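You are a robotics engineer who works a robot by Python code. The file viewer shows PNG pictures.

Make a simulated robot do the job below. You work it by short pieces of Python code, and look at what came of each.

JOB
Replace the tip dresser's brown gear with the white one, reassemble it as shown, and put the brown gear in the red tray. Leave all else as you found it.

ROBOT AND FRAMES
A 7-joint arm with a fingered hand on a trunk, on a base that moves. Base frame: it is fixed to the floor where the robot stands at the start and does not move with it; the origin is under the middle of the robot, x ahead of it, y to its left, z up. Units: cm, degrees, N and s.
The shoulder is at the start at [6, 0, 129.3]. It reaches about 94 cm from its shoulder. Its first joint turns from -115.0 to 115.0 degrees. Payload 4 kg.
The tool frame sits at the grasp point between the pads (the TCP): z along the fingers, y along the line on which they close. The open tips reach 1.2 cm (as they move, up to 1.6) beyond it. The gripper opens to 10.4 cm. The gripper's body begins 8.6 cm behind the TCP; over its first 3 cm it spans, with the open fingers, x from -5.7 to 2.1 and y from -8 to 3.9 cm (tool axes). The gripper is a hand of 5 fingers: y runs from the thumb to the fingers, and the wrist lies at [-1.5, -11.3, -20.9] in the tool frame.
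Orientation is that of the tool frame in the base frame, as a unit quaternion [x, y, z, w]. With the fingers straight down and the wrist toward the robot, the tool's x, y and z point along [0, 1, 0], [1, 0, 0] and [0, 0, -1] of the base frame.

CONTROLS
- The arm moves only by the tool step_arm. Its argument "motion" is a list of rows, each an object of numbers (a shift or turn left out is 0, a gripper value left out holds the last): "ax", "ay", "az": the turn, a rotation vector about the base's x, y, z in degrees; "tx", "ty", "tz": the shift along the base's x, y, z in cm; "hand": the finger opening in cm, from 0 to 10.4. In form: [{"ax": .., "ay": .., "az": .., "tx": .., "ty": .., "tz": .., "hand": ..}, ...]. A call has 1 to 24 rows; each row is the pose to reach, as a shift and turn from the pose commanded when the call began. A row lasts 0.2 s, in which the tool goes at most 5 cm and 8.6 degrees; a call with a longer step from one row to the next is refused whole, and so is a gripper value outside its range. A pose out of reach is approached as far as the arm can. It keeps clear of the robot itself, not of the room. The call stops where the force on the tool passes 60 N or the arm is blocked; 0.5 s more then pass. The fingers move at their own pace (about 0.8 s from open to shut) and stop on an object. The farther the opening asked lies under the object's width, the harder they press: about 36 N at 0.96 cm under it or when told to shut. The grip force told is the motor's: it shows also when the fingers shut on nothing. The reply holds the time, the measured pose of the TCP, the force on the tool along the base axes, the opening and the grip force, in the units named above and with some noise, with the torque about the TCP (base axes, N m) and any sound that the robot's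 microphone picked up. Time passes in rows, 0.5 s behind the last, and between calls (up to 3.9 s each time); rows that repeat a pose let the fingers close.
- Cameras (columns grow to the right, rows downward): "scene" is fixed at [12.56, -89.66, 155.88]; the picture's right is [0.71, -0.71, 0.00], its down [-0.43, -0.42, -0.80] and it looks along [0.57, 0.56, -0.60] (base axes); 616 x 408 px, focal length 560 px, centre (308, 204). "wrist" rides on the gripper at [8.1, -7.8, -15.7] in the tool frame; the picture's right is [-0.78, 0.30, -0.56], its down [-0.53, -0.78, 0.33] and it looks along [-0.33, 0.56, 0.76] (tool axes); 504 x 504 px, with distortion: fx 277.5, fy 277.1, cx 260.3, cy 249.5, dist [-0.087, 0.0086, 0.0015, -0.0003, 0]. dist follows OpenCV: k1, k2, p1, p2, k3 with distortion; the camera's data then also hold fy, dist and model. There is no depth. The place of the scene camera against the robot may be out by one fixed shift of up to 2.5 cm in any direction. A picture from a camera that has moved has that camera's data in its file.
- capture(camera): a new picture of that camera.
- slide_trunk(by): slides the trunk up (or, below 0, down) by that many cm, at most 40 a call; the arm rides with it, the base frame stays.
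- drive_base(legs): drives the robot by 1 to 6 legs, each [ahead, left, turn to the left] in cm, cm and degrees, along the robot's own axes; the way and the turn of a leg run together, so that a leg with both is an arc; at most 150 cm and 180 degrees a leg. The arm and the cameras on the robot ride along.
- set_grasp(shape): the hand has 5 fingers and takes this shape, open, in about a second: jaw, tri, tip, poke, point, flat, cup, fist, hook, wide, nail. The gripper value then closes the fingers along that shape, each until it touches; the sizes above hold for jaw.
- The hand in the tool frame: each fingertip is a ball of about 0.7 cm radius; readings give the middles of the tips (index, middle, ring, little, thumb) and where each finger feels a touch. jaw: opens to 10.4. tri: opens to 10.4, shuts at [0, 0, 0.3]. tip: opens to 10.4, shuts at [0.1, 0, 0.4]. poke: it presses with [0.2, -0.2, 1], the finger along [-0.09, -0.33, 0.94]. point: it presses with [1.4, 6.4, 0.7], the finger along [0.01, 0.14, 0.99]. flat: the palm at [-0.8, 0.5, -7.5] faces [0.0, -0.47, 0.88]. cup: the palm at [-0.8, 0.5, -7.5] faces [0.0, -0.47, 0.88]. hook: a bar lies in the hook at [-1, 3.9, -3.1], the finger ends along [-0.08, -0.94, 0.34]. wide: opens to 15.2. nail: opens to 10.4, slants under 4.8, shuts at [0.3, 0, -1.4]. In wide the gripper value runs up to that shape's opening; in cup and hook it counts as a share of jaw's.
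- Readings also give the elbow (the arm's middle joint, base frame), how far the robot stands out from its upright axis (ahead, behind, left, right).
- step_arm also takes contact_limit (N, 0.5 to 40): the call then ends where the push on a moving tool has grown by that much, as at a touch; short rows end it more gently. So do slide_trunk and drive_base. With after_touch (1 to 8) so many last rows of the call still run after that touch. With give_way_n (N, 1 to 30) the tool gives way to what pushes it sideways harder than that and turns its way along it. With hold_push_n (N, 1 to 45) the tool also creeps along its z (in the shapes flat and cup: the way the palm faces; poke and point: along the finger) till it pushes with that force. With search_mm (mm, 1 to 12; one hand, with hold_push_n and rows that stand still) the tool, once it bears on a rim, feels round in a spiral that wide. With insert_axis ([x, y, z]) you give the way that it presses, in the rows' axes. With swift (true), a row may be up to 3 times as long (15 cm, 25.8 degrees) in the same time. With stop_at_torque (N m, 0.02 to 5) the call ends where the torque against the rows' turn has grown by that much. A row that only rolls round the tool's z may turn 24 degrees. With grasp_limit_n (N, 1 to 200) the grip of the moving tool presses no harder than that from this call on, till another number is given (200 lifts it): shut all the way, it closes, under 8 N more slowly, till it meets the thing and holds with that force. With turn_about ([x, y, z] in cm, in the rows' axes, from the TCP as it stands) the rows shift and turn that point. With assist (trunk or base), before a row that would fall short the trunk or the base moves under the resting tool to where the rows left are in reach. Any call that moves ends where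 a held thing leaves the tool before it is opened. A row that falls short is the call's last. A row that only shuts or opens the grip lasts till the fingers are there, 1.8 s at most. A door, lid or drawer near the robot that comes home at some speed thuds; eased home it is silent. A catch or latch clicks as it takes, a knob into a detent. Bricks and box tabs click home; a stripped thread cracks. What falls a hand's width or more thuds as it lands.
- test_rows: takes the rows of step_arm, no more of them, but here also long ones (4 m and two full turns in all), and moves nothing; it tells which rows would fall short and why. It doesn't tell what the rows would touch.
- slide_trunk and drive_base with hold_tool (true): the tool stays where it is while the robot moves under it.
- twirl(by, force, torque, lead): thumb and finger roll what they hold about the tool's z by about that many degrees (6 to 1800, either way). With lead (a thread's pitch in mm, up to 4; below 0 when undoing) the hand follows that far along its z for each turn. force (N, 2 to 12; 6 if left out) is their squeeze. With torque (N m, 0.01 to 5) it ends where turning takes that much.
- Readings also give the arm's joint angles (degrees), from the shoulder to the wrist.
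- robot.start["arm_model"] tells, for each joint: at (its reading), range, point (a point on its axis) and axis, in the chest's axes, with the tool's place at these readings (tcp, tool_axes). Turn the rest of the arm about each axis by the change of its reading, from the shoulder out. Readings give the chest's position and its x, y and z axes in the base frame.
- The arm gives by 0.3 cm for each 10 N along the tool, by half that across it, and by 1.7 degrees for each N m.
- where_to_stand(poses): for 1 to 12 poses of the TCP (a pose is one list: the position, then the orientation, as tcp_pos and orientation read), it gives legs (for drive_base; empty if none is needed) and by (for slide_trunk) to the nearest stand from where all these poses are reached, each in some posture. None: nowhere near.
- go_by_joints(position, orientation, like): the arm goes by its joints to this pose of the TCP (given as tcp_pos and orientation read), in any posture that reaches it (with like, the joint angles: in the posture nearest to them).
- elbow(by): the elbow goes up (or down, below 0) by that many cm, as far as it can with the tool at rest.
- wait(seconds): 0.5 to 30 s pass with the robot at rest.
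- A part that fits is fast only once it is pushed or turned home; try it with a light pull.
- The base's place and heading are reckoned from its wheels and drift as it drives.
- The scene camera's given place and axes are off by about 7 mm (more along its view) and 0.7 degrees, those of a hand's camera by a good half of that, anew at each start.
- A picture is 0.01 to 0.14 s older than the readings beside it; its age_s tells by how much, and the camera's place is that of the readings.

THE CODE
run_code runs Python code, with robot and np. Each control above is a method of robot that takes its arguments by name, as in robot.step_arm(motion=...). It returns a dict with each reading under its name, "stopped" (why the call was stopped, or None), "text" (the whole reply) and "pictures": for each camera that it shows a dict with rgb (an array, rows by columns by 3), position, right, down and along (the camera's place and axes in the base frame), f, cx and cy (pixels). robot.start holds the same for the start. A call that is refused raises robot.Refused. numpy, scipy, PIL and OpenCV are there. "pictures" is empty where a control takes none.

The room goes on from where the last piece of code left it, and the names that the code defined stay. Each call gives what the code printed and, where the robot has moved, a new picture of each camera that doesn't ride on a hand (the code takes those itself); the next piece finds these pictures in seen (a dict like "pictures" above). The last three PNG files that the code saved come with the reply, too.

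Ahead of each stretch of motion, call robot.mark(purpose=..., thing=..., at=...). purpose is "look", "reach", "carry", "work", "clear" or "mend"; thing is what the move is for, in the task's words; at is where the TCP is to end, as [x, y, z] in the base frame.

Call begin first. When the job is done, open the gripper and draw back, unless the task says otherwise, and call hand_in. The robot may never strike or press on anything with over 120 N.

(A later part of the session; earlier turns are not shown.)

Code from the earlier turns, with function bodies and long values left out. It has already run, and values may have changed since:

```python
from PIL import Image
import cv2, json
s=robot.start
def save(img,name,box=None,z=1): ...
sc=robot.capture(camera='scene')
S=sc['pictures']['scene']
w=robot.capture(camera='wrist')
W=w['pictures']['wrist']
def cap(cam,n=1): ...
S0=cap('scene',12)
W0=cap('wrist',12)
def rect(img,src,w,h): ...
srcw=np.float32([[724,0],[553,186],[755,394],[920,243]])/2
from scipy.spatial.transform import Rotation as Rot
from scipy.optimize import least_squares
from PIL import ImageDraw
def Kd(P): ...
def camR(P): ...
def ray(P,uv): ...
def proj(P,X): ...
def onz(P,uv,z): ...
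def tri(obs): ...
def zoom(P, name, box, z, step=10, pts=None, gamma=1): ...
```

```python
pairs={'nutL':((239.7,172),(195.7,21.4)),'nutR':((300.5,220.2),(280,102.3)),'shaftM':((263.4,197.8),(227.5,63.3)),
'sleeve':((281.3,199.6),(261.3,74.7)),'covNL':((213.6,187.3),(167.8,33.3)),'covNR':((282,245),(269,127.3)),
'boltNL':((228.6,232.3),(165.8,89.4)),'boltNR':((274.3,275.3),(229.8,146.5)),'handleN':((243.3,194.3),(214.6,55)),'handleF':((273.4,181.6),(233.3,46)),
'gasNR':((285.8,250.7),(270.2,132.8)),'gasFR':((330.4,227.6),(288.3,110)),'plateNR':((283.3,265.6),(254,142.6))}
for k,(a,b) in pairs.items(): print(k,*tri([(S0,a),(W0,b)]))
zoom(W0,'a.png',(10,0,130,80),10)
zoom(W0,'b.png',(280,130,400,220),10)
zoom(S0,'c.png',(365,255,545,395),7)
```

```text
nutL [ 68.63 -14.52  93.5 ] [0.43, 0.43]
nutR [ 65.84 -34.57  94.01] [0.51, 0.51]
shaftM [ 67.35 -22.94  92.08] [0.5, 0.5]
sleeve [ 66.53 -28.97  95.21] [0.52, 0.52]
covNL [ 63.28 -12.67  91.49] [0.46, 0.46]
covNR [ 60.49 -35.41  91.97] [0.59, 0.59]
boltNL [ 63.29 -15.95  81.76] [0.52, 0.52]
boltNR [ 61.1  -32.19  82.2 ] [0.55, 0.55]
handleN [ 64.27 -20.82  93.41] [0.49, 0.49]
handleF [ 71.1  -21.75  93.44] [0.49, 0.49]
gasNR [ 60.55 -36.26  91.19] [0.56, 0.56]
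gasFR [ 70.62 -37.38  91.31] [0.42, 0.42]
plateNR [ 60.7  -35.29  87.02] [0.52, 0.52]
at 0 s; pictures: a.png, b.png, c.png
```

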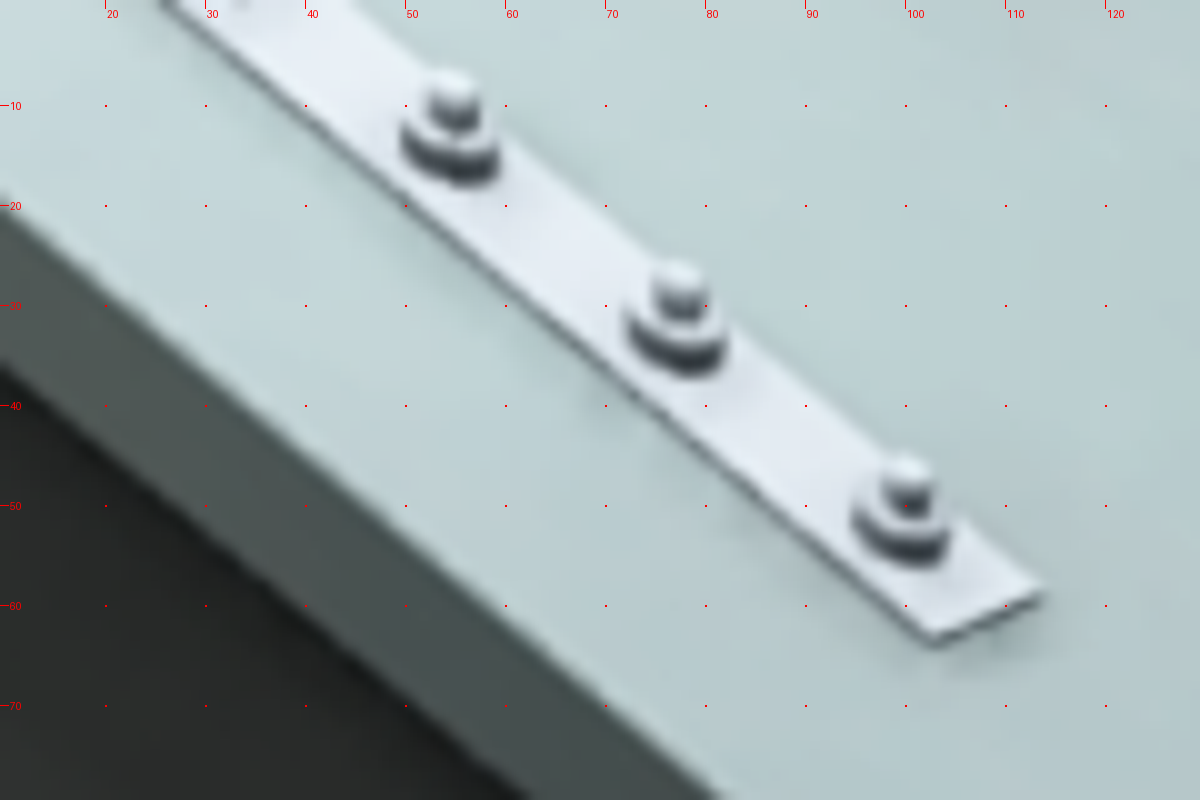

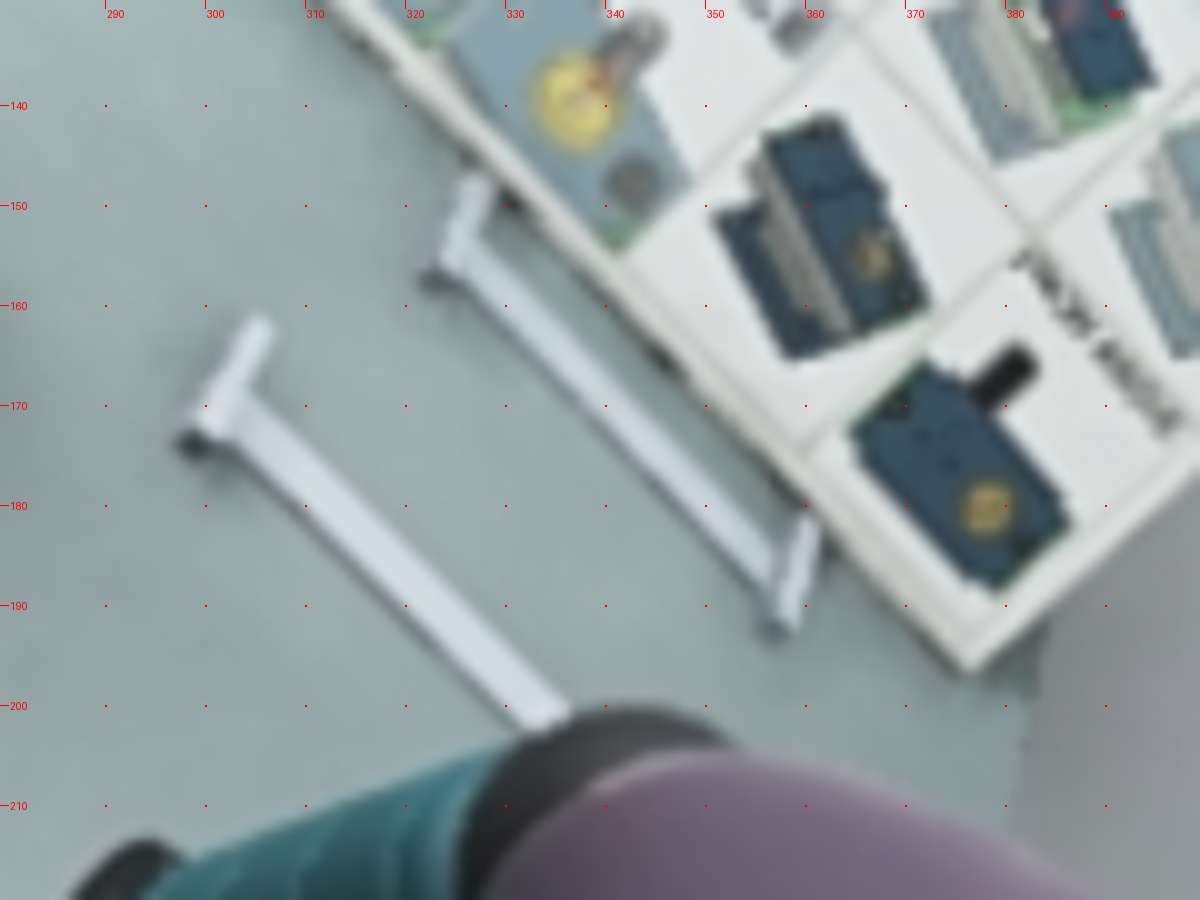

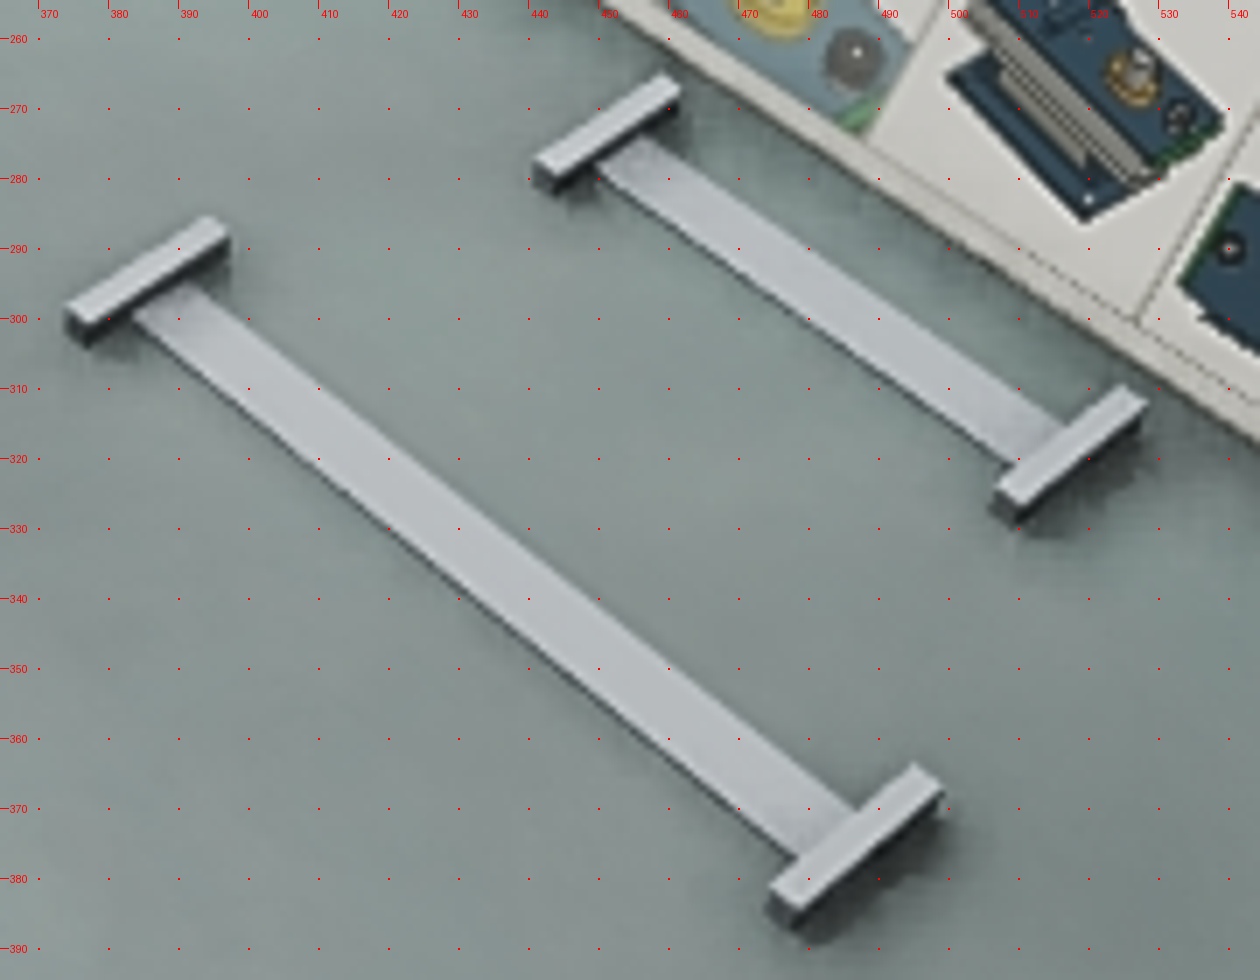

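```python
pairs.update({'stripNR':((184.3,220.6),(102.8,63.5)),'stripFR':((195.5,215.2),(113.8,58.6)),'restA':((376.5,300.6),(300,172.6)),'restB':((443.7,279),(324.2,156.3)),'restB2':((510,326),(358.5,191.8))})
for k in ['stripNR','stripFR','restA','restB','restB2']:
    a,b=pairs[k]; print(k,*tri([(S0,a),(W0,b)]))
zt=81
for k,uv,z in [('p1',(185.2,211.3),zt+.6),('p2',(174,200.8),zt+.6),('p3',(163.4,190.4),zt+.6),('p4',(153.3,180),zt+.6),('p5',(143.8,170.7),zt+.6),('p6',(134.7,161.6),zt+.6),('q1',(225.8,145),zt+.6),('q2',(213.4,135.8),zt+.6),
 ('gear',(338.2,200),zt+.8),('tray1',(321,142),zt+3),('tray2',(353,128.5),zt+3),('tray3',(390,149),zt+3),('tray4',(356,165),zt+3),
 ('A1n',(375,299),zt+1),('A1f',(395.5,286.5),zt+1),('A2n',(476.5,382.5),zt+1),('A2f',(497.3,365.5),zt+1),
 ('B1n',(442,277.5),zt+1),('B1f',(460.5,266.3),zt+1),('B2n',(508.5,324.7),zt+1),('B2f',(526.7,311),zt+1),
 ('boardL',(389,215),zt),('boardR',(573,337),zt),('edge1',(97,163),zt),('edge2',(318,407),zt),('wall',(299,92),zt),('rightedge',(533,407),zt),
 ('covFL',(258,168.8),91.7),('covFR',(328.3,222),91.7),('covNL',(213.6,187.3),91.7),('covNR',(282,245),91.7)]:
    print(k,onz(S0,uv,z))
print('board top',tri([(S0,(453.5,77.5)),(W0,(362,0))]))
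print('board BL',tri([(S0,(389,213)),(W0,(276,93))]))
print('board BR',tri([(S0,(573,337)),(W0,(376.5,196.5))]))
```

```text
stripNR [60.11 -4.6  80.24] [0.5, 0.5]
stripFR [62.78 -5.02 80.46] [0.5, 0.5]
restA [ 70.01 -49.41  81.8 ] [0.46, 0.46]
restB [ 82.99 -54.84  81.84] [0.48, 0.48]
restB2 [ 81.17 -69.27  82.08] [0.51, 0.51]
p1 [61.74 -2.95 81.6 ]
p2 [62.21  1.98 81.6 ]
p3 [62.78  7.03 81.6 ]
p4 [63.46 12.26 81.6 ]
p5 [64.02 17.25 81.6 ]
p6 [64.62 22.34 81.6 ]
q1 [85.31 12.75 81.6 ]
q2 [85.93 18.75 81.6 ]
gear [ 87.99 -23.8   81.8 ]
tray1 [100.68  -6.25  84.  ]
tray2 [111.49  -7.39  84.  ]
tray3 [110.23 -20.55  84.  ]
tray4 [ 98.9  -19.38  84.  ]
A1n [ 70.5  -48.75  82.  ]
A1f [ 75.56 -49.42  82.  ]
A2n [ 68.01 -70.96  82.  ]
A2f [ 73.1  -71.61  82.  ]
B1n [ 83.56 -54.12  82.  ]
B1f [ 88.61 -54.89  82.  ]
B2n [ 81.96 -68.65  82.  ]
B2f [ 87.03 -69.34  82.  ]
boardL [ 92.56 -34.56  81.  ]
boardR [ 88.16 -77.43  81.  ]
edge1 [58.15 29.25 81.  ]
edge2 [ 48.2  -56.19  81.  ]
wall [120.91  22.38  81.  ]
rightedge [ 70.98 -79.01  81.  ]
covFL [ 74.17 -13.45  91.7 ]
covFR [ 71.66 -35.89  91.7 ]
covNL [ 63.58 -12.26  91.7 ]
covNR [ 61.34 -34.57  91.7 ]
board top (array([106.63, -36.86, 108.27]), [0.77, 0.77])
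board BL (array([ 92.37, -34.7 ,  81.04]), [0.55, 0.55])
board BR (array([ 86.97, -77.73,  81.64]), [0.41, 0.41])
at 0 s; pictures: none, as the robot has not moved
```

```python
R0=np.array([[0,1,0],[1,0,0],[0,0,-1.]]).T
def Rz(a): return Rot.from_euler('z',a,degrees=True).as_matrix()
def Rt(yaw,pitch=0): # pitch>0: fingers lean forward (along tool y)
    return Rz(yaw)@Rot.from_euler('y',-pitch,degrees=True).as_matrix()@R0
def q_(R): return Rot.from_matrix(R).as_quat()
am=robot.start['arm_model']
AX=np.array(am['axis']);PT=np.array(am['point']);AT=np.array(am['at']);RG=np.array(am['range'])
def fk(q):
    R=np.eye(3);t=np.zeros(3);el=None
    for i in range(7):
        Ri=Rot.from_rotvec(AX[i]/np.linalg.norm(AX[i])*np.radians(q[i]-AT[i])).as_matrix()
        if i==3: el=R@PT[3]+t
        t=R@(PT[i]-Ri@PT[i])+t;R=R@Ri
    return R@np.array(am['tcp'])+t,R@np.array(am['tool_axes']).T,el
def ik(p,R,q0):
    def f(q):
        a,b,_=fk(q)
        return np.r_[a-p,Rot.from_matrix(b@R.T).as_rotvec()*30,0.02*((q-RG.mean(1))/(RG[:,1]-RG[:,0])*2)**3]
    r=least_squares(f,q0,bounds=(RG[:,0],RG[:,1]))
    return r.x,np.linalg.norm(r.fun[:6])
T={'sleeve':([66.5,-29,95],Rt(-6.5)),'nutL':([68.6,-14.5,93],Rt(-6.5)),'nutR':([65.8,-34.6,93],Rt(-6.5)),'handle':([67.7,-21.3,92.8],Rt(83.5)),'coverdown':([75,8,82.5],Rt(83.5)),'coverR':([60,-55,82.5],Rt(83.5)),
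'park':([60,-52,82],Rt(-6.5)),'p3':([62.8,7,82],Rt(-6.5)),'white':([88,-23.8,82.5],Rt(-6.5)),'tray':([104,-13,83.5],Rt(-6.5))}
for st in [(18,-5,129),(22,-10,125),(24,-10,120),(24,-15,129)]:
    print(st)
    for k,(p,R) in T.items():
        q,e=ik(np.array(p)-st,R,AT*0+[40,60,0,90,-30,0,0]); print('  ',k,q.round(0),round(e,2),fk(q)[2]+st)
print(robot.where_to_stand(poses=[list(p)+list(q_(R)) for p,R in T.values()]))
```

```text
(18, -5, 129)
   sleeve [ 31.  55.  -9. 107. -56. -28.  32.] 0.0 [ 48.73 -19.53 148.97]
   nutL [ 19.  56.   2. 115. -11. -28.  -0.] 0.0 [ 51.55 -14.16 148.48]
   nutR [ 30.  62. -19. 100. -65. -36.  44.] 0.0 [ 50.8  -20.15 145.52]
   handle [  11.   73.  -33.   78. -110.  -76.   23.] 0.0 [ 56.88 -11.29 139.1 ]
   coverdown [ 30.  98.  55.  70. -40.  34. -77.] 0.0 [ 53.97 -22.21 123.98]
   coverR [  59.  109.  -28.    2. -130.  -95.   34.] 4.6 [ 41.03 -33.31 117.77]
   park [ 42.  91. -36.  64. -71. -52.  59.] 0.0 [ 49.79 -28.53 128.67]
   p3 [-31.  76.  -8. 111.  23. -40.  16.] 0.0 [ 52.97  12.87 137.36]
   white [ 28.  87.  15.  57.  -1.   2. -24.] 0.0 [ 54.93 -21.13 130.81]
   tray [   8.  110.   99.    2. -101.   30.    2.] 2.95 [ 56.48  -9.4  116.83]
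(22, -10, 125)
   sleeve [ 28.  45.  -8. 121. -47. -29.  24.] 0.0 [ 49.87 -21.58 149.7 ]
   nutL [ 16.  48.   7. 126.   2. -31.  -9.] 0.0 [ 52.86 -16.94 148.6 ]
   nutR [ 32.  51. -13. 114. -59. -33.  32.] 0.0 [ 51.04 -24.18 147.12]
   handle [  66.   73.   51.   95.  -23.   47. -100.] 0.0 [ 41.57 -40.39 135.48]
   coverdown [ 27.  90.  52.  83. -42.  25. -65.] 0.0 [ 59.09 -25.93 124.88]
   coverR [  51.  101.  -49.   23. -109.  -98.   24.] 0.0 [ 49.55 -36.64 118.37]
   park [ 43.  78. -29.  84. -71. -51.  45.] 0.0 [ 52.97 -33.35 132.08]
   p3 [-36.  69.  -1. 118.  37. -42.   7.] 0.0 [ 54.33   9.35 137.71]
   white [ 20.  75.   5.  76. -22.  -8.  10.] 0.0 [ 59.83 -21.25 134.05]
   tray [  4.  93.   3.  28. -11.  21.  10.] 0.0 [ 62.85 -12.13 122.92]
(24, -10, 120)
   sleeve [ 18.  37. -22. 126. -61. -32.  41.] 0.0 [ 49.81 -16.44 148.1 ]
   nutL [ 30.  38.  21. 132.  14. -27. -26.] 0.0 [ 48.89 -20.67 147.42]
   nutR [ 28.  43. -21. 119. -68. -36.  42.] 0.0 [ 50.94 -20.81 145.83]
   handle [  68.   63.   51.  101.  -14.   49. -104.] 0.0 [ 41.56 -38.81 135.96]
   coverdown [ 29.  82.  52.  92. -39.  24. -61.] 0.0 [ 60.3  -26.66 124.97]
   coverR [  49.   91.  -43.   38. -118.  -98.   18.] 0.0 [ 53.07 -36.18 119.51]
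   park [ 44.  71. -30.  91. -76. -53.  45.] 0.0 [ 53.8  -32.78 131.57]
   p3 [-36.  59.   2. 126.  41. -42.   4.] 0.0 [ 54.27   7.98 137.79]
   white [ 21.  66.   5.  85. -24.  -8.  11.] 0.0 [ 59.98 -21.12 134.12]
   tray [  3.  81.   1.  45. -10.  17.  11.] 0.0 [ 64.51 -11.95 125.34]
(24, -15, 129)
   sleeve [ 28.  51.  -2. 126. -26. -35.   4.] 0.0 [ 54.17 -27.59 150.89]
   nutL [-11.  56. -10. 127.   0. -39.  14.] 0.0 [ 58.52  -9.3  148.49]
   nutR [ 32.  56.  -7. 120. -39. -37.  12.] 0.0 [ 54.5  -30.33 148.65]
   handle [ 64.  77.  50. 101. -29.  38. -94.] 0.0 [ 44.91 -45.57 136.79]
   coverdown [ 19.  94.  48.  81. -43.  18. -61.] 0.0 [ 62.91 -26.51 126.71]
   coverR [  44.   98.  -43.   44. -112.  -89.   14.] 0.0 [ 55.12 -38.77 124.25]
   park [ 45.  80. -23.  91. -63. -49.  31.] 0.0 [ 54.55 -39.12 134.84]
   p3 [-40.  76.   5. 110.  47. -44.   2.] 0.0 [ 55.91   7.   137.64]
   white [ 11.  79.   0.  79. -11. -15.   6.] 0.0 [ 63.66 -21.5  135.88]
   tray [ -2.  95.  -0.  32. -16.  16.  23.] 0.0 [ 64.82 -13.86 125.78]
{'stopped': None, 'text': 'legs: [[30.0, -15.0, 0.0]]\nby: -20.0', 'legs': [[30.0, -15.0, 0.0]], 'by': -20.0, 'pictures': {}}
at 0 s; pictures: scene
```

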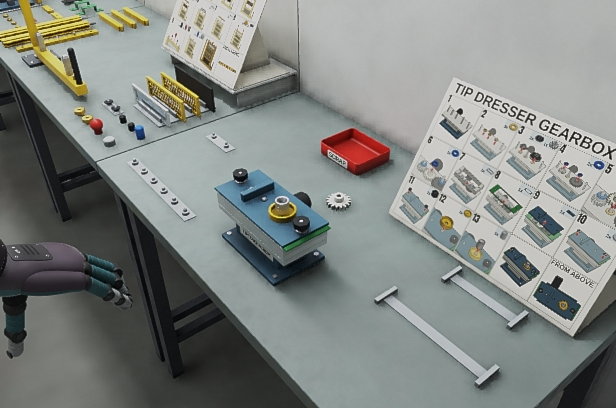

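```python
for k,uv in [('foot',(206,328)),('foot2',(256,246)),('cartfoot',(156,384)),('legL',(15,192)),('basecorner',(47,372))]:
    print(k,onz(W0,uv,0),onz(W0,uv,20))
for k,uv in [('cartcorner',(186,383)),('cartTop1',(303,393)),('cartTop2',(422,460)),('cart3',(122,502)),('cart4',(265,502))]:
    print(k,[onz(W0,uv,z) for z in (20,50,80)])
print('scene leg',onz(S0,(176,375),0),onz(S0,(162,360),0))
save(W0['rgb'],'a.png',None,2.5)
```

```text
foot [ 49.72 -71.45   0.  ] [ 44.04 -64.55  20.  ]
foot2 [103.7  -79.52   0.  ] [ 89.06 -71.28  20.  ]
cartfoot [ 20.85 -61.48   0.  ] [ 19.96 -56.23  20.  ]
legL [59.84 22.55  0.  ] [52.48 13.87 20.  ]
basecorner [ 10.44 -25.07   0.  ] [ 11.27 -25.86  20.  ]
cartcorner [array([ 23.86, -65.71,  20.  ]), array([ 21.35, -55.  ,  50.  ]), array([ 18.84, -44.3 ,  80.  ])]
cartTop1 [array([  37.87, -117.41,   20.  ]), array([ 31.18, -91.29,  50.  ]), array([ 24.49, -65.16,  80.  ])]
cartTop2 [array([  30.27, -216.81,   20.  ]), array([  25.85, -161.05,   50.  ]), array([  21.43, -105.28,   80.  ])]
cart3 [array([-12.51, -61.63,  20.  ]), array([ -4.18, -52.14,  50.  ]), array([  4.16, -42.65,  80.  ])]
cart4 [array([  -3.45, -111.31,   20.  ]), array([  2.19, -87.  ,  50.  ]), array([  7.82, -62.7 ,  80.  ])]
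scene leg [62.21 21.31  0.  ] [62.31 29.69  0.  ]
at 0 s; pictures: a.png
```

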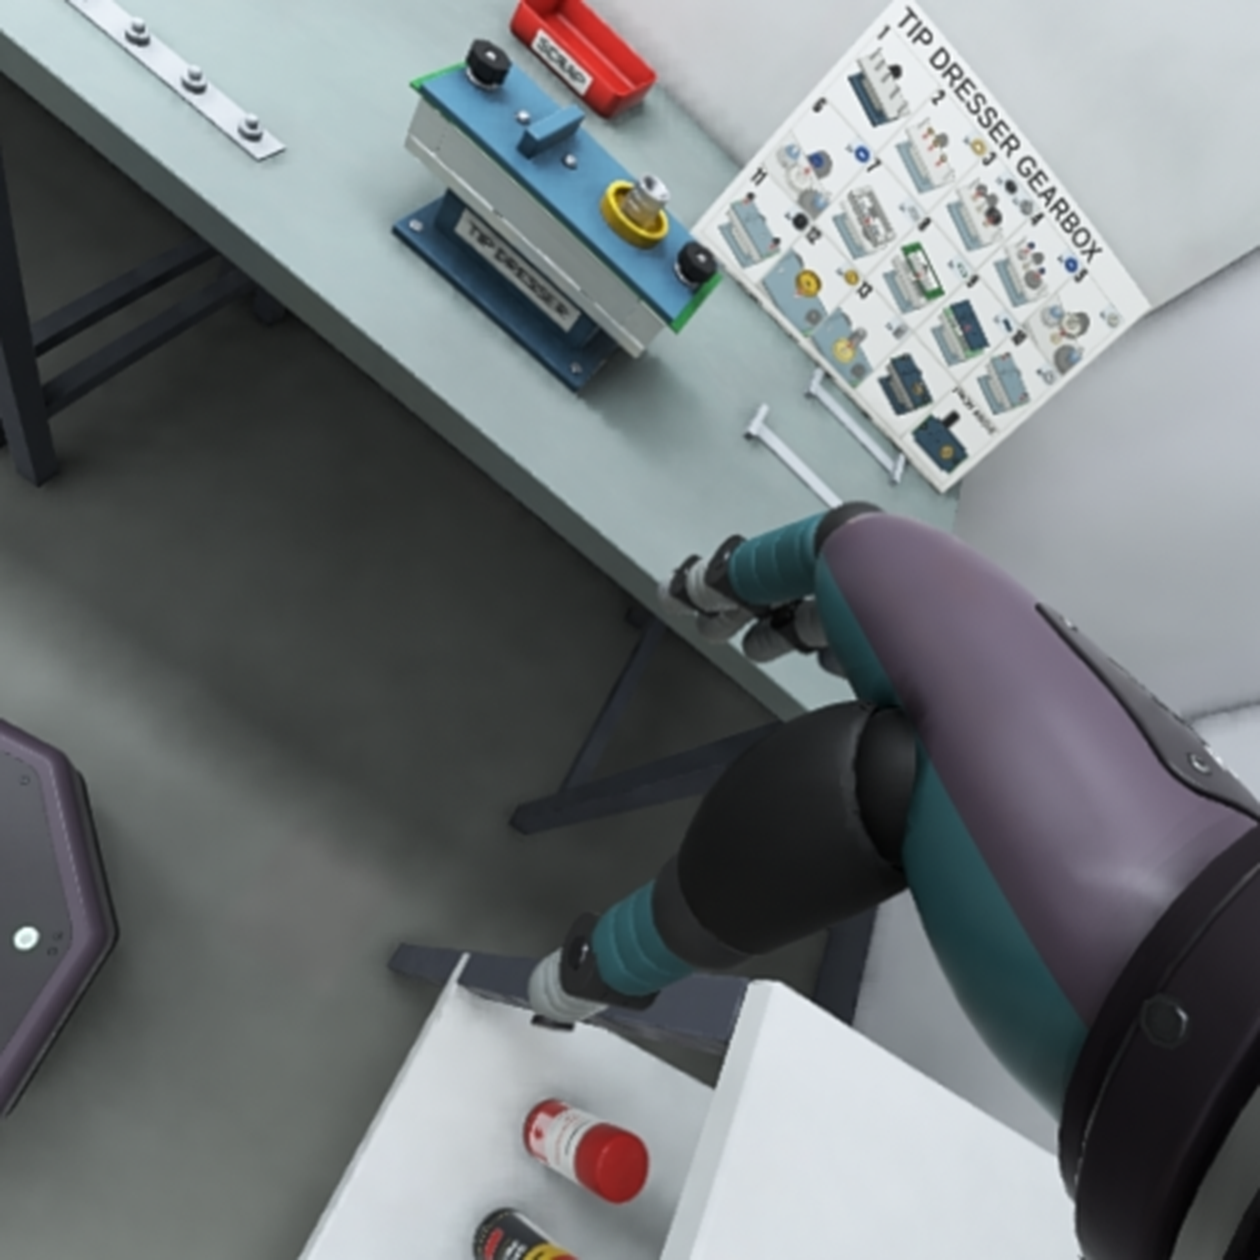

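```python
last=None
def rep(r,full=False):
    global last
    last=r
    if full: print(r['text'])
    else:
        ex=[l for l in r['text'].split('\n') if not l.startswith(('time','tcp_pos','orientation','ft_force','wrist_torque','opening','gripper_force','shape','fingertips','joint angles','elbow','trunk','robot x','stands','chest','at '))]
        R=Rot.from_quat(r['orientation']).as_matrix()
        print('t',r['time'],'pos',r['tcp_pos'],'rot',Rot.from_matrix(R@R0.T).as_rotvec(degrees=True),'F',r['ft_force'],'T',r['wrist_torque'],'op',r['opening'],'gf',r['gripper_force'],'stop',r['stopped'],ex)
    return r
robot.mark(purpose='reach',thing='tip dresser',at=[46,-47,105])
r=rep(robot.drive_base(legs=[[23,-9,0]]),True)
r=rep(robot.set_grasp(shape='tip'),True)
W1=cap('wrist',6); save(W1['rgb'],'a.png',None,2)
```

```text
time: 2.2
tcp_pos: [46.37, -46.96, 104.74]
orientation: [0.707, 0.707, 0.0, 0.0]
ft_force: [-0.4, -0.8, -0.4]
wrist_torque: [0.0, -0.03, 0.01]
opening: 10.39
gripper_force: 0.1
shape: jaw
fingertips: [[0.61, 5.77, 0.23], [-1.08, 5.99, 0.36], [-2.8, 5.89, 0.07], [-4.3, 5.75, -1.9], [-0.05, -5.93, 0.26]]
joint angles: [96.6, 41.3, 18.3, 110.5, -132.3, -34.5, 55.7]
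elbow: [26.49, -32.14, 155.57]
trunk travel left (down, up): [-87.3, 11.7]
robot x, y, heading: [23.15, -8.88, -0.2]
stands out: [30.8, 27.6, 27.6, 45.4]
chest position: [23.3, -9.28, 129.24]
chest axes: [[1.0, 0.0, -0.0003], [0.0, 1.0, 0.001], [0.0003, -0.001, 1.0]]
time: 3.1
tcp_pos: [46.35, -46.95, 104.76]
orientation: [0.707, 0.707, 0.0, 0.0]
ft_force: [0.2, -0.7, -0.5]
wrist_torque: [0.03, 0.01, 0.0]
opening: 10.36
gripper_force: 0.0
shape: tip
fingertips: [[0.13, 5.78, 0.39], [-0.93, -0.32, -4.18], [-2.49, -0.66, -5.07], [-3.76, -0.81, -5.58], [-0.05, -5.93, 0.26]]
joint angles: [96.7, 41.3, 18.3, 110.6, -132.3, -34.5, 55.7]
elbow: [26.79, -32.09, 155.72]
trunk travel left (down, up): [-87.3, 11.7]
robot x, y, heading: [23.18, -8.89, -0.2]
stands out: [29.8, 27.6, 27.6, 45.4]
chest position: [23.3, -9.28, 129.24]
chest axes: [[1.0, 0.0, -0.0001], [0.0, 1.0, 0.0009], [0.0001, -0.0009, 1.0]]
at 3 s; pictures: scene, a.png
```

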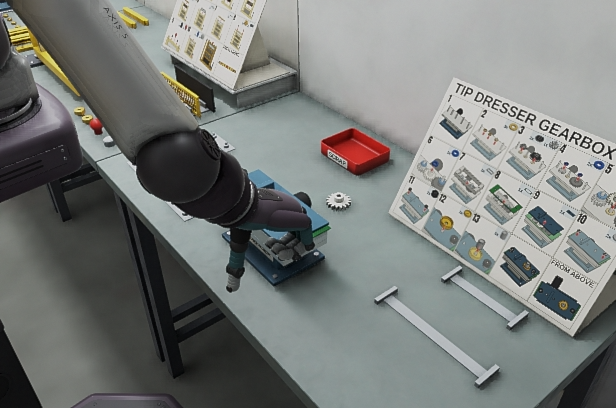

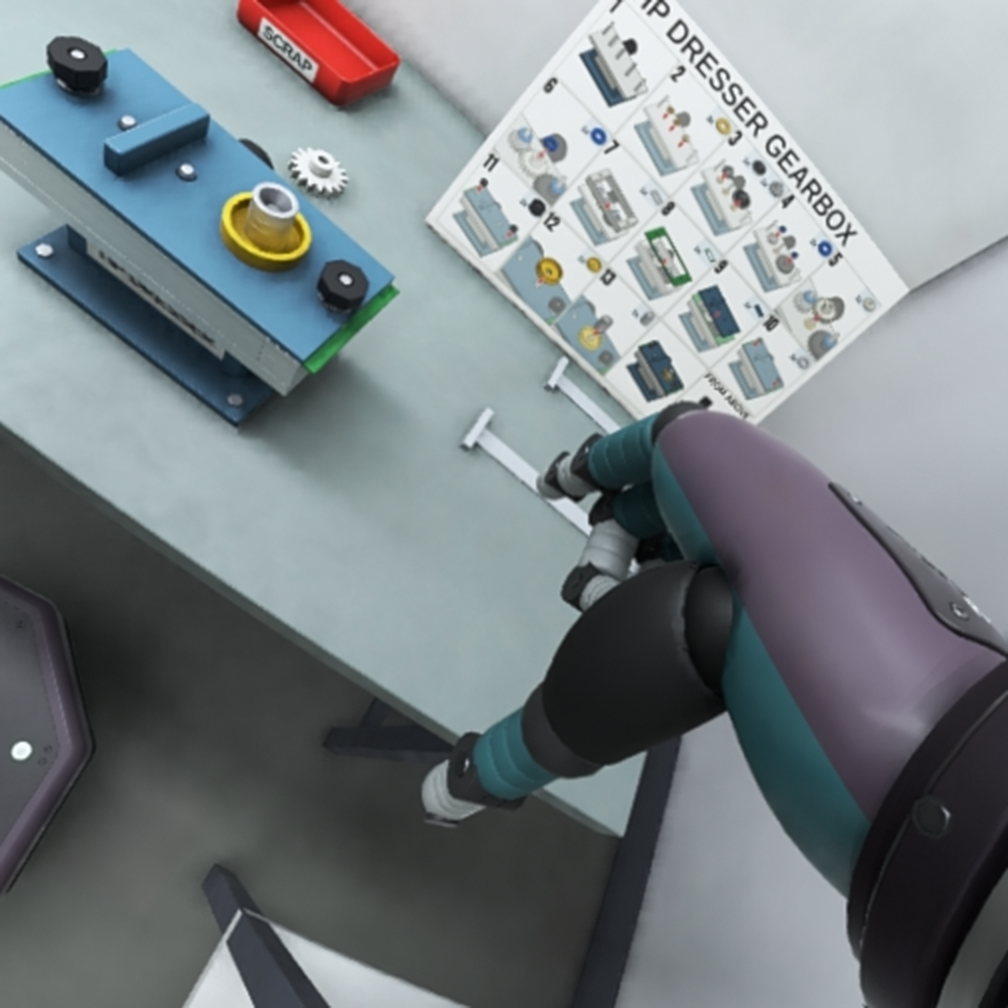

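```python
def pose(n=1):
    return np.array(last['tcp_pos'],float),Rot.from_quat(last['orientation']).as_matrix()
cmd={'p':np.array(last['tcp_pos'],float),'R':Rt(0),'h':10.4}
def sync():
    cmd['p'],cmd['R']=pose()
def path(pts,rad=3.):
    # polyline with rounded corners, dense
    pts=[np.array(p,float) for p in pts]; out=[pts[0]]
    for i in range(1,len(pts)-1):
        a,b,c=pts[i-1],pts[i],pts[i+1]
        la,lc=np.linalg.norm(b-a),np.linalg.norm(c-b)
        if la<1e-6 or lc<1e-6: out.append(b); continue
        r=min(rad,la*.5,lc*.5); A=b+(a-b)/la*r; C=b+(c-b)/lc*r
        for t in np.linspace(0,1,12): out.append((1-t)**2*A+2*t*(1-t)*b+t*t*C)
    out.append(pts[-1]); out=np.array(out)
    s=np.r_[0,np.cumsum(np.linalg.norm(np.diff(out,axis=0),axis=1))]
    return out,s
def rows_to(pts,R=None,hand=None,v=3.0,rad=3.,rwin=(0,1),hwin=(0,1),n=None,hold=0,ease=True):
    if np.ndim(pts)==1: pts=[pts]
    out,s=path([cmd['p']]+list(pts),rad); L=s[-1]
    R=cmd['R'] if R is None else R
    rv=Rot.from_matrix(R@cmd['R'].T).as_rotvec(degrees=True); ang=np.linalg.norm(rv)
    pk=1.35 if ease else 1
    if n is None: n=int(max(1,np.ceil(pk*L/v),np.ceil(pk*ang/(rwin[1]-rwin[0])/7.5)))
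    n=min(n,24-hold)
    rows=[]
    for i in range(1,n+1):
        t=i/n
        if ease and n>2:
            a=.26; u=(t*t/(2*a) if t<a else (1-a-(1-t)**2/(2*a) if t>1-a else t-a/2))/(1-a)
        else: u=t
        p=np.array([np.interp(u*L,s,out[:,k]) for k in range(3)])-cmd['p']
        w=np.clip((u-rwin[0])/(rwin[1]-rwin[0]),0,1)*rv
        row=dict(tx=p[0],ty=p[1],tz=p[2],ax=w[0],ay=w[1],az=w[2])
        if hand is not None and u>=hwin[0]-1e-9: row['hand']=hand
        rows.append({k:round(float(x),4) for k,x in row.items()})
    rows+= [dict(rows[-1]) for _ in range(hold)]
    return rows,out[-1],R
def go(pts,R=None,hand=None,v=3.0,rad=3.,rwin=(0,1),hwin=(0,1),n=None,hold=0,ease=True,**kw):
    rows,p,R=rows_to(pts,R,hand,v,rad,rwin,hwin,n,hold,ease)
    r=rep(robot.step_arm(motion=rows,**kw))
    cmd['p'],cmd['R']=p,R
    if hand is not None: cmd['h']=hand
    if r['stopped'] or 'hold_push_n' in kw or 'give_way_n' in kw: cmd['p']=pose()[0]
    print('   err',pose()[0]-p,Rot.from_matrix(pose()[1]@R.T).as_rotvec(degrees=True),'q',r['joint angles'])
    return r
V={}
def view(name,n=6):
    P=cap('wrist',1)
    Ps=[robot.capture(camera='wrist')['pictures']['wrist'] for i in range(n)]
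    P['fl']=np.mean([p['rgb'].astype(np.float32) for p in Ps],0);P['rgb']=np.clip(P['fl']+.5,0,255).astype(np.uint8)
    for k in ('position','right','down','along'): P[k]=np.mean([p[k] for p in Ps],0)
    P['sd']=np.std([p['position'] for p in Ps],0)
    P['tcp'],P['Rtcp']=pose(); P['tips']=np.array(last['fingertips']);P['op']=last['opening']
    P['nom']={k:np.array(P[k]) for k in ('position','right','down','along')}
    V[name]=P; return P
P=view('w1'); print(P['sd'],P['Rtcp'].T@(P['position']-P['tcp']),(camR(P)@P['Rtcp']).round(4).tolist())
robot.mark(purpose='reach',thing='steel sleeve',at=[66.5,-29,94.5])
go([61,-33.5,103],Rt(-22),hand=4.2)
P=view('w2'); print(P['sd'],P['Rtcp'].T@(P['position']-P['tcp']),(camR(P)@P['Rtcp']).round(4).tolist(),P['tips'])
zoom(P,'a.png',(0,0,504,504),2.5,0,pts=proj(P,P['tcp']+P['tips']@P['Rtcp'].T))
```

```text
[0. 0. 0.] [  8.07  -7.67 -15.83] [[-0.7763, 0.2954, -0.5569], [-0.5344, -0.7769, 0.3329], [-0.3343, 0.5561, 0.7609]]
t 6.4 pos [61.04, -33.31, 103.08] rot [  0.16   0.16 -21.76] F [-0.9, -0.1, -0.5] T [0.0, 0.05, 0.01] op 4.32 gf 0.1 stop None ["joints allow a turn about the tool's z of: [50.0, -210.0]"]
   err [0.04 0.19 0.08] [0.19 0.13 0.24] q [56.7, 36.1, 11.7, 128.7, -28.4, -19.8, 2.4]
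[0. 0. 0.] [  8.09  -7.65 -15.74] [[-0.7763, 0.2947, -0.5572], [-0.5338, -0.7775, 0.3326], [-0.3352, 0.5556, 0.7609]] [[-0.02  2.69  0.26]
 [-0.86 -0.42 -4.61]
 [-2.48 -0.69 -5.61]
 [-3.7  -0.89 -6.2 ]
 [ 0.08 -2.87  0.27]]
at 6 s; pictures: scene, a.png
```

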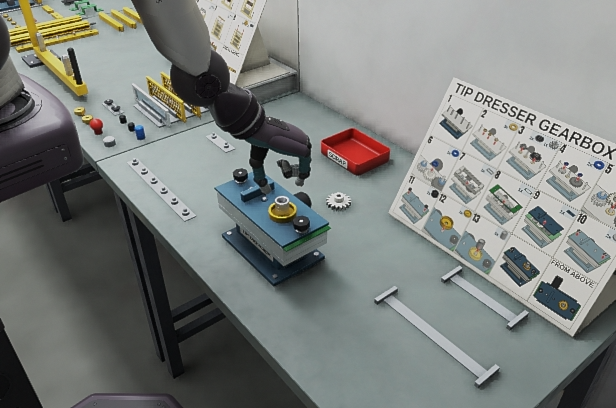

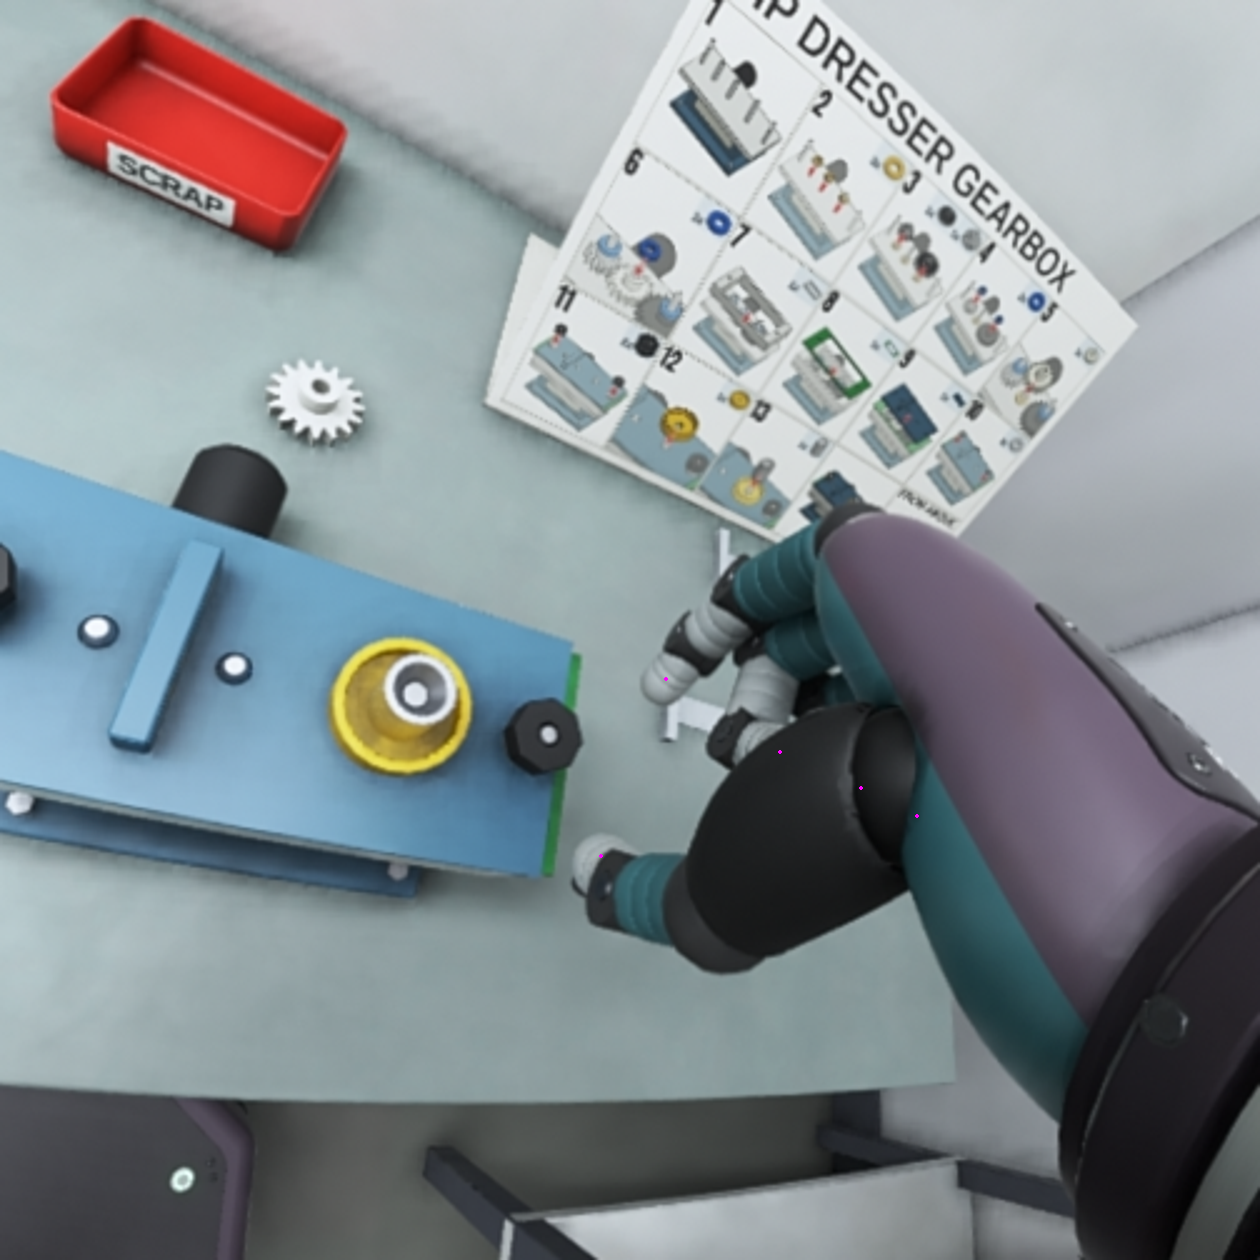

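```python
P=V['w2']
zoom(P,'a.png',(120,240,250,360),10,10,pts=proj(P,P['tcp']+P['tips']@P['Rtcp'].T))
zoom(P,'b.png',(215,235,335,385),9,10,pts=proj(P,P['tcp']+P['tips']@P['Rtcp'].T))
zoom(P,'c.png',(0,130,160,335),6,10)
r=robot.test_rows(motion=[{'tz':0}]);print(r)
```

```text
{'stopped': None, 'text': 'every row is in reach\nfingertips at the last pose, as now bent (base frame): [[63.5, -34.4, 102.8], [60.3, -34.1, 107.8], [59.4, -35.5, 108.7], [58.8, -36.5, 109.3], [58.3, -32.3, 102.8]]', 'every row is in reach': '', 'fingertips at the last pose, as now bent (base frame)': [[63.5, -34.4, 102.8], [60.3, -34.1, 107.8], [59.4, -35.5, 108.7], [58.8, -36.5, 109.3], [58.3, -32.3, 102.8]], 'pictures': {}}
at 6 s; pictures: scene, a.png, b.png, c.png
```

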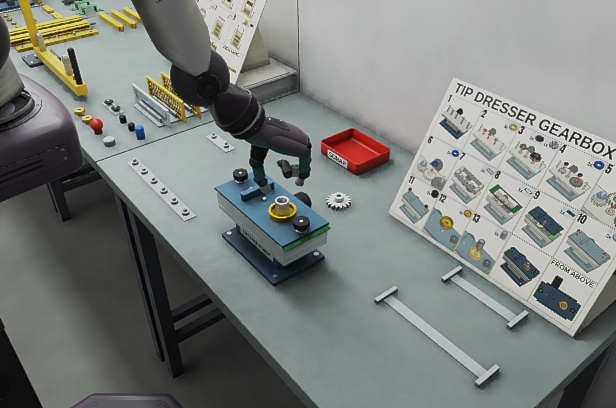

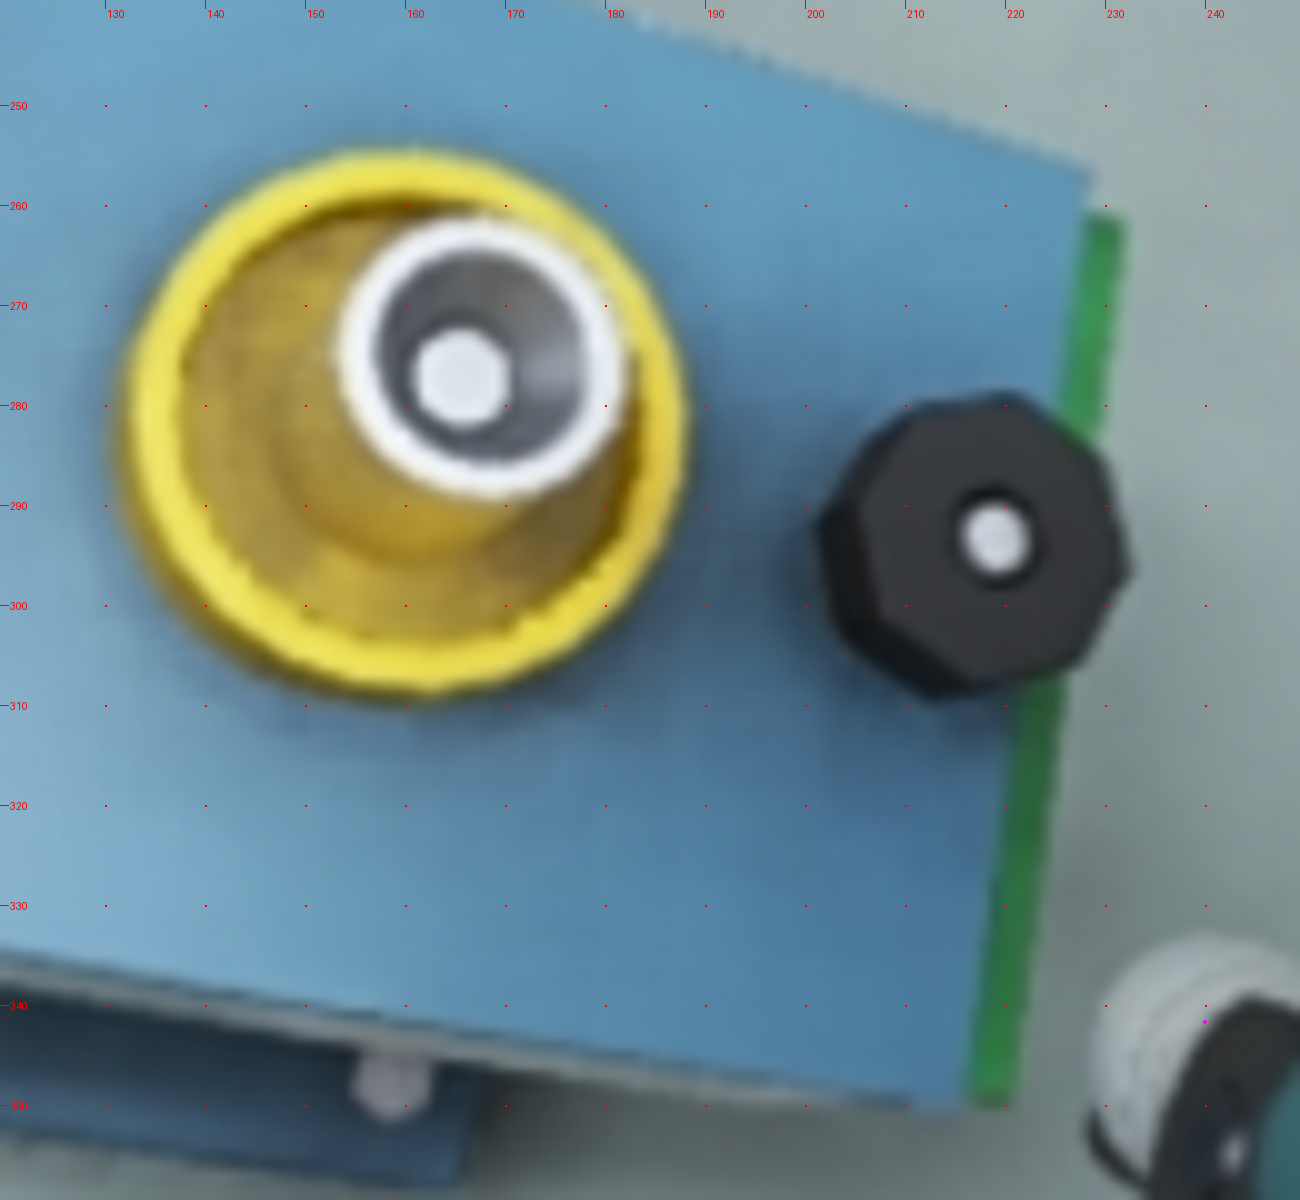

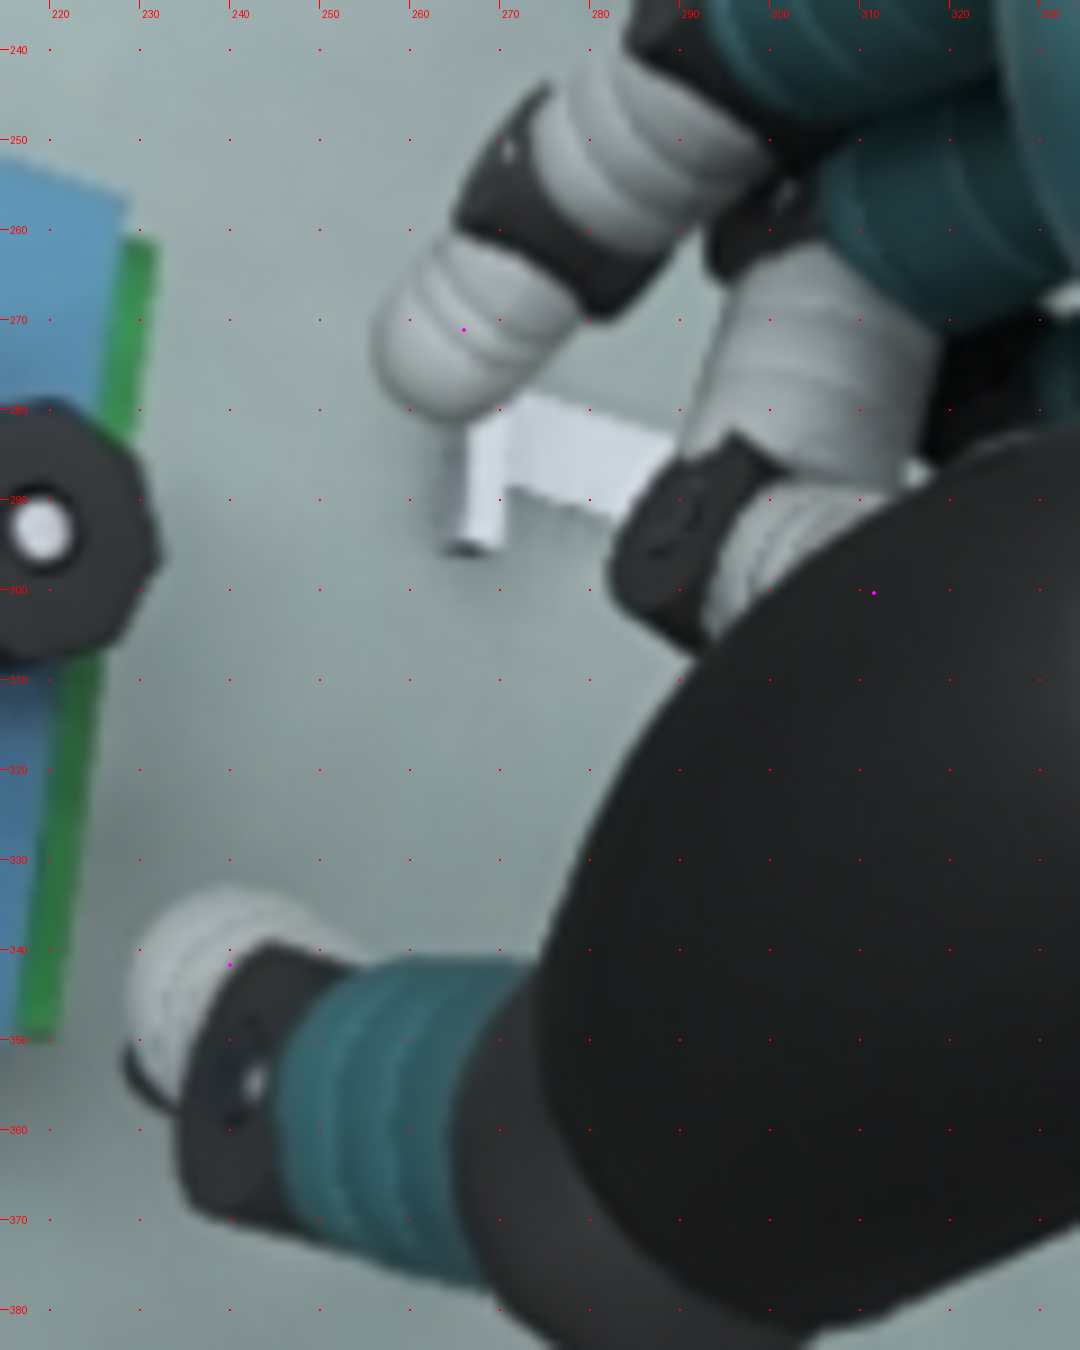

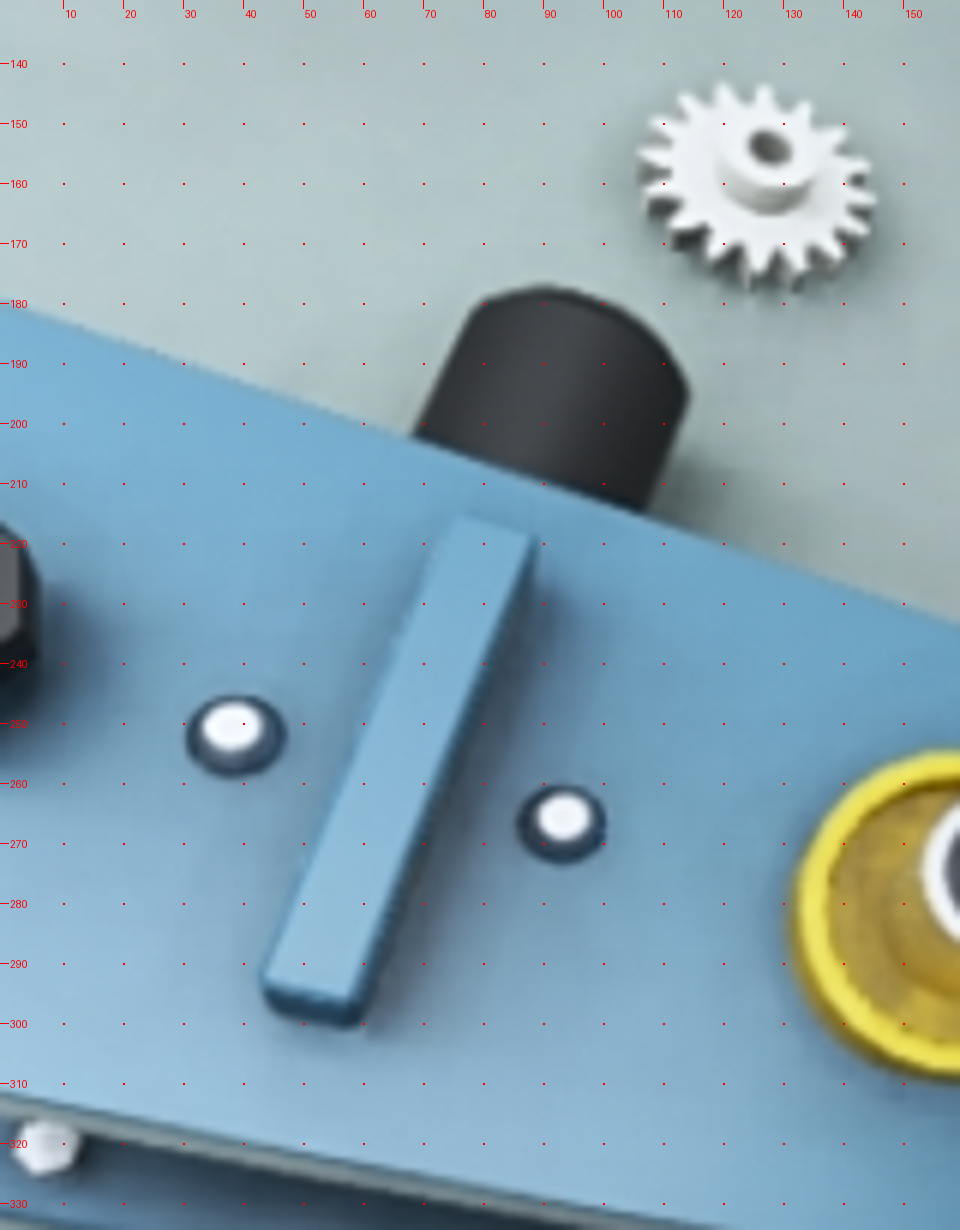

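```python
P=V['w1']
zoom(P,'a.png',(0,10,130,140),10,10)
zoom(P,'b.png',(95,65,215,215),9,10)
zoom(P,'c.png',(195,215,315,425),6,10,pts=proj(P,P['tcp']+P['tips']@P['Rtcp'].T))
```

```text
at 6 s; pictures: a.png, b.png, c.png
```

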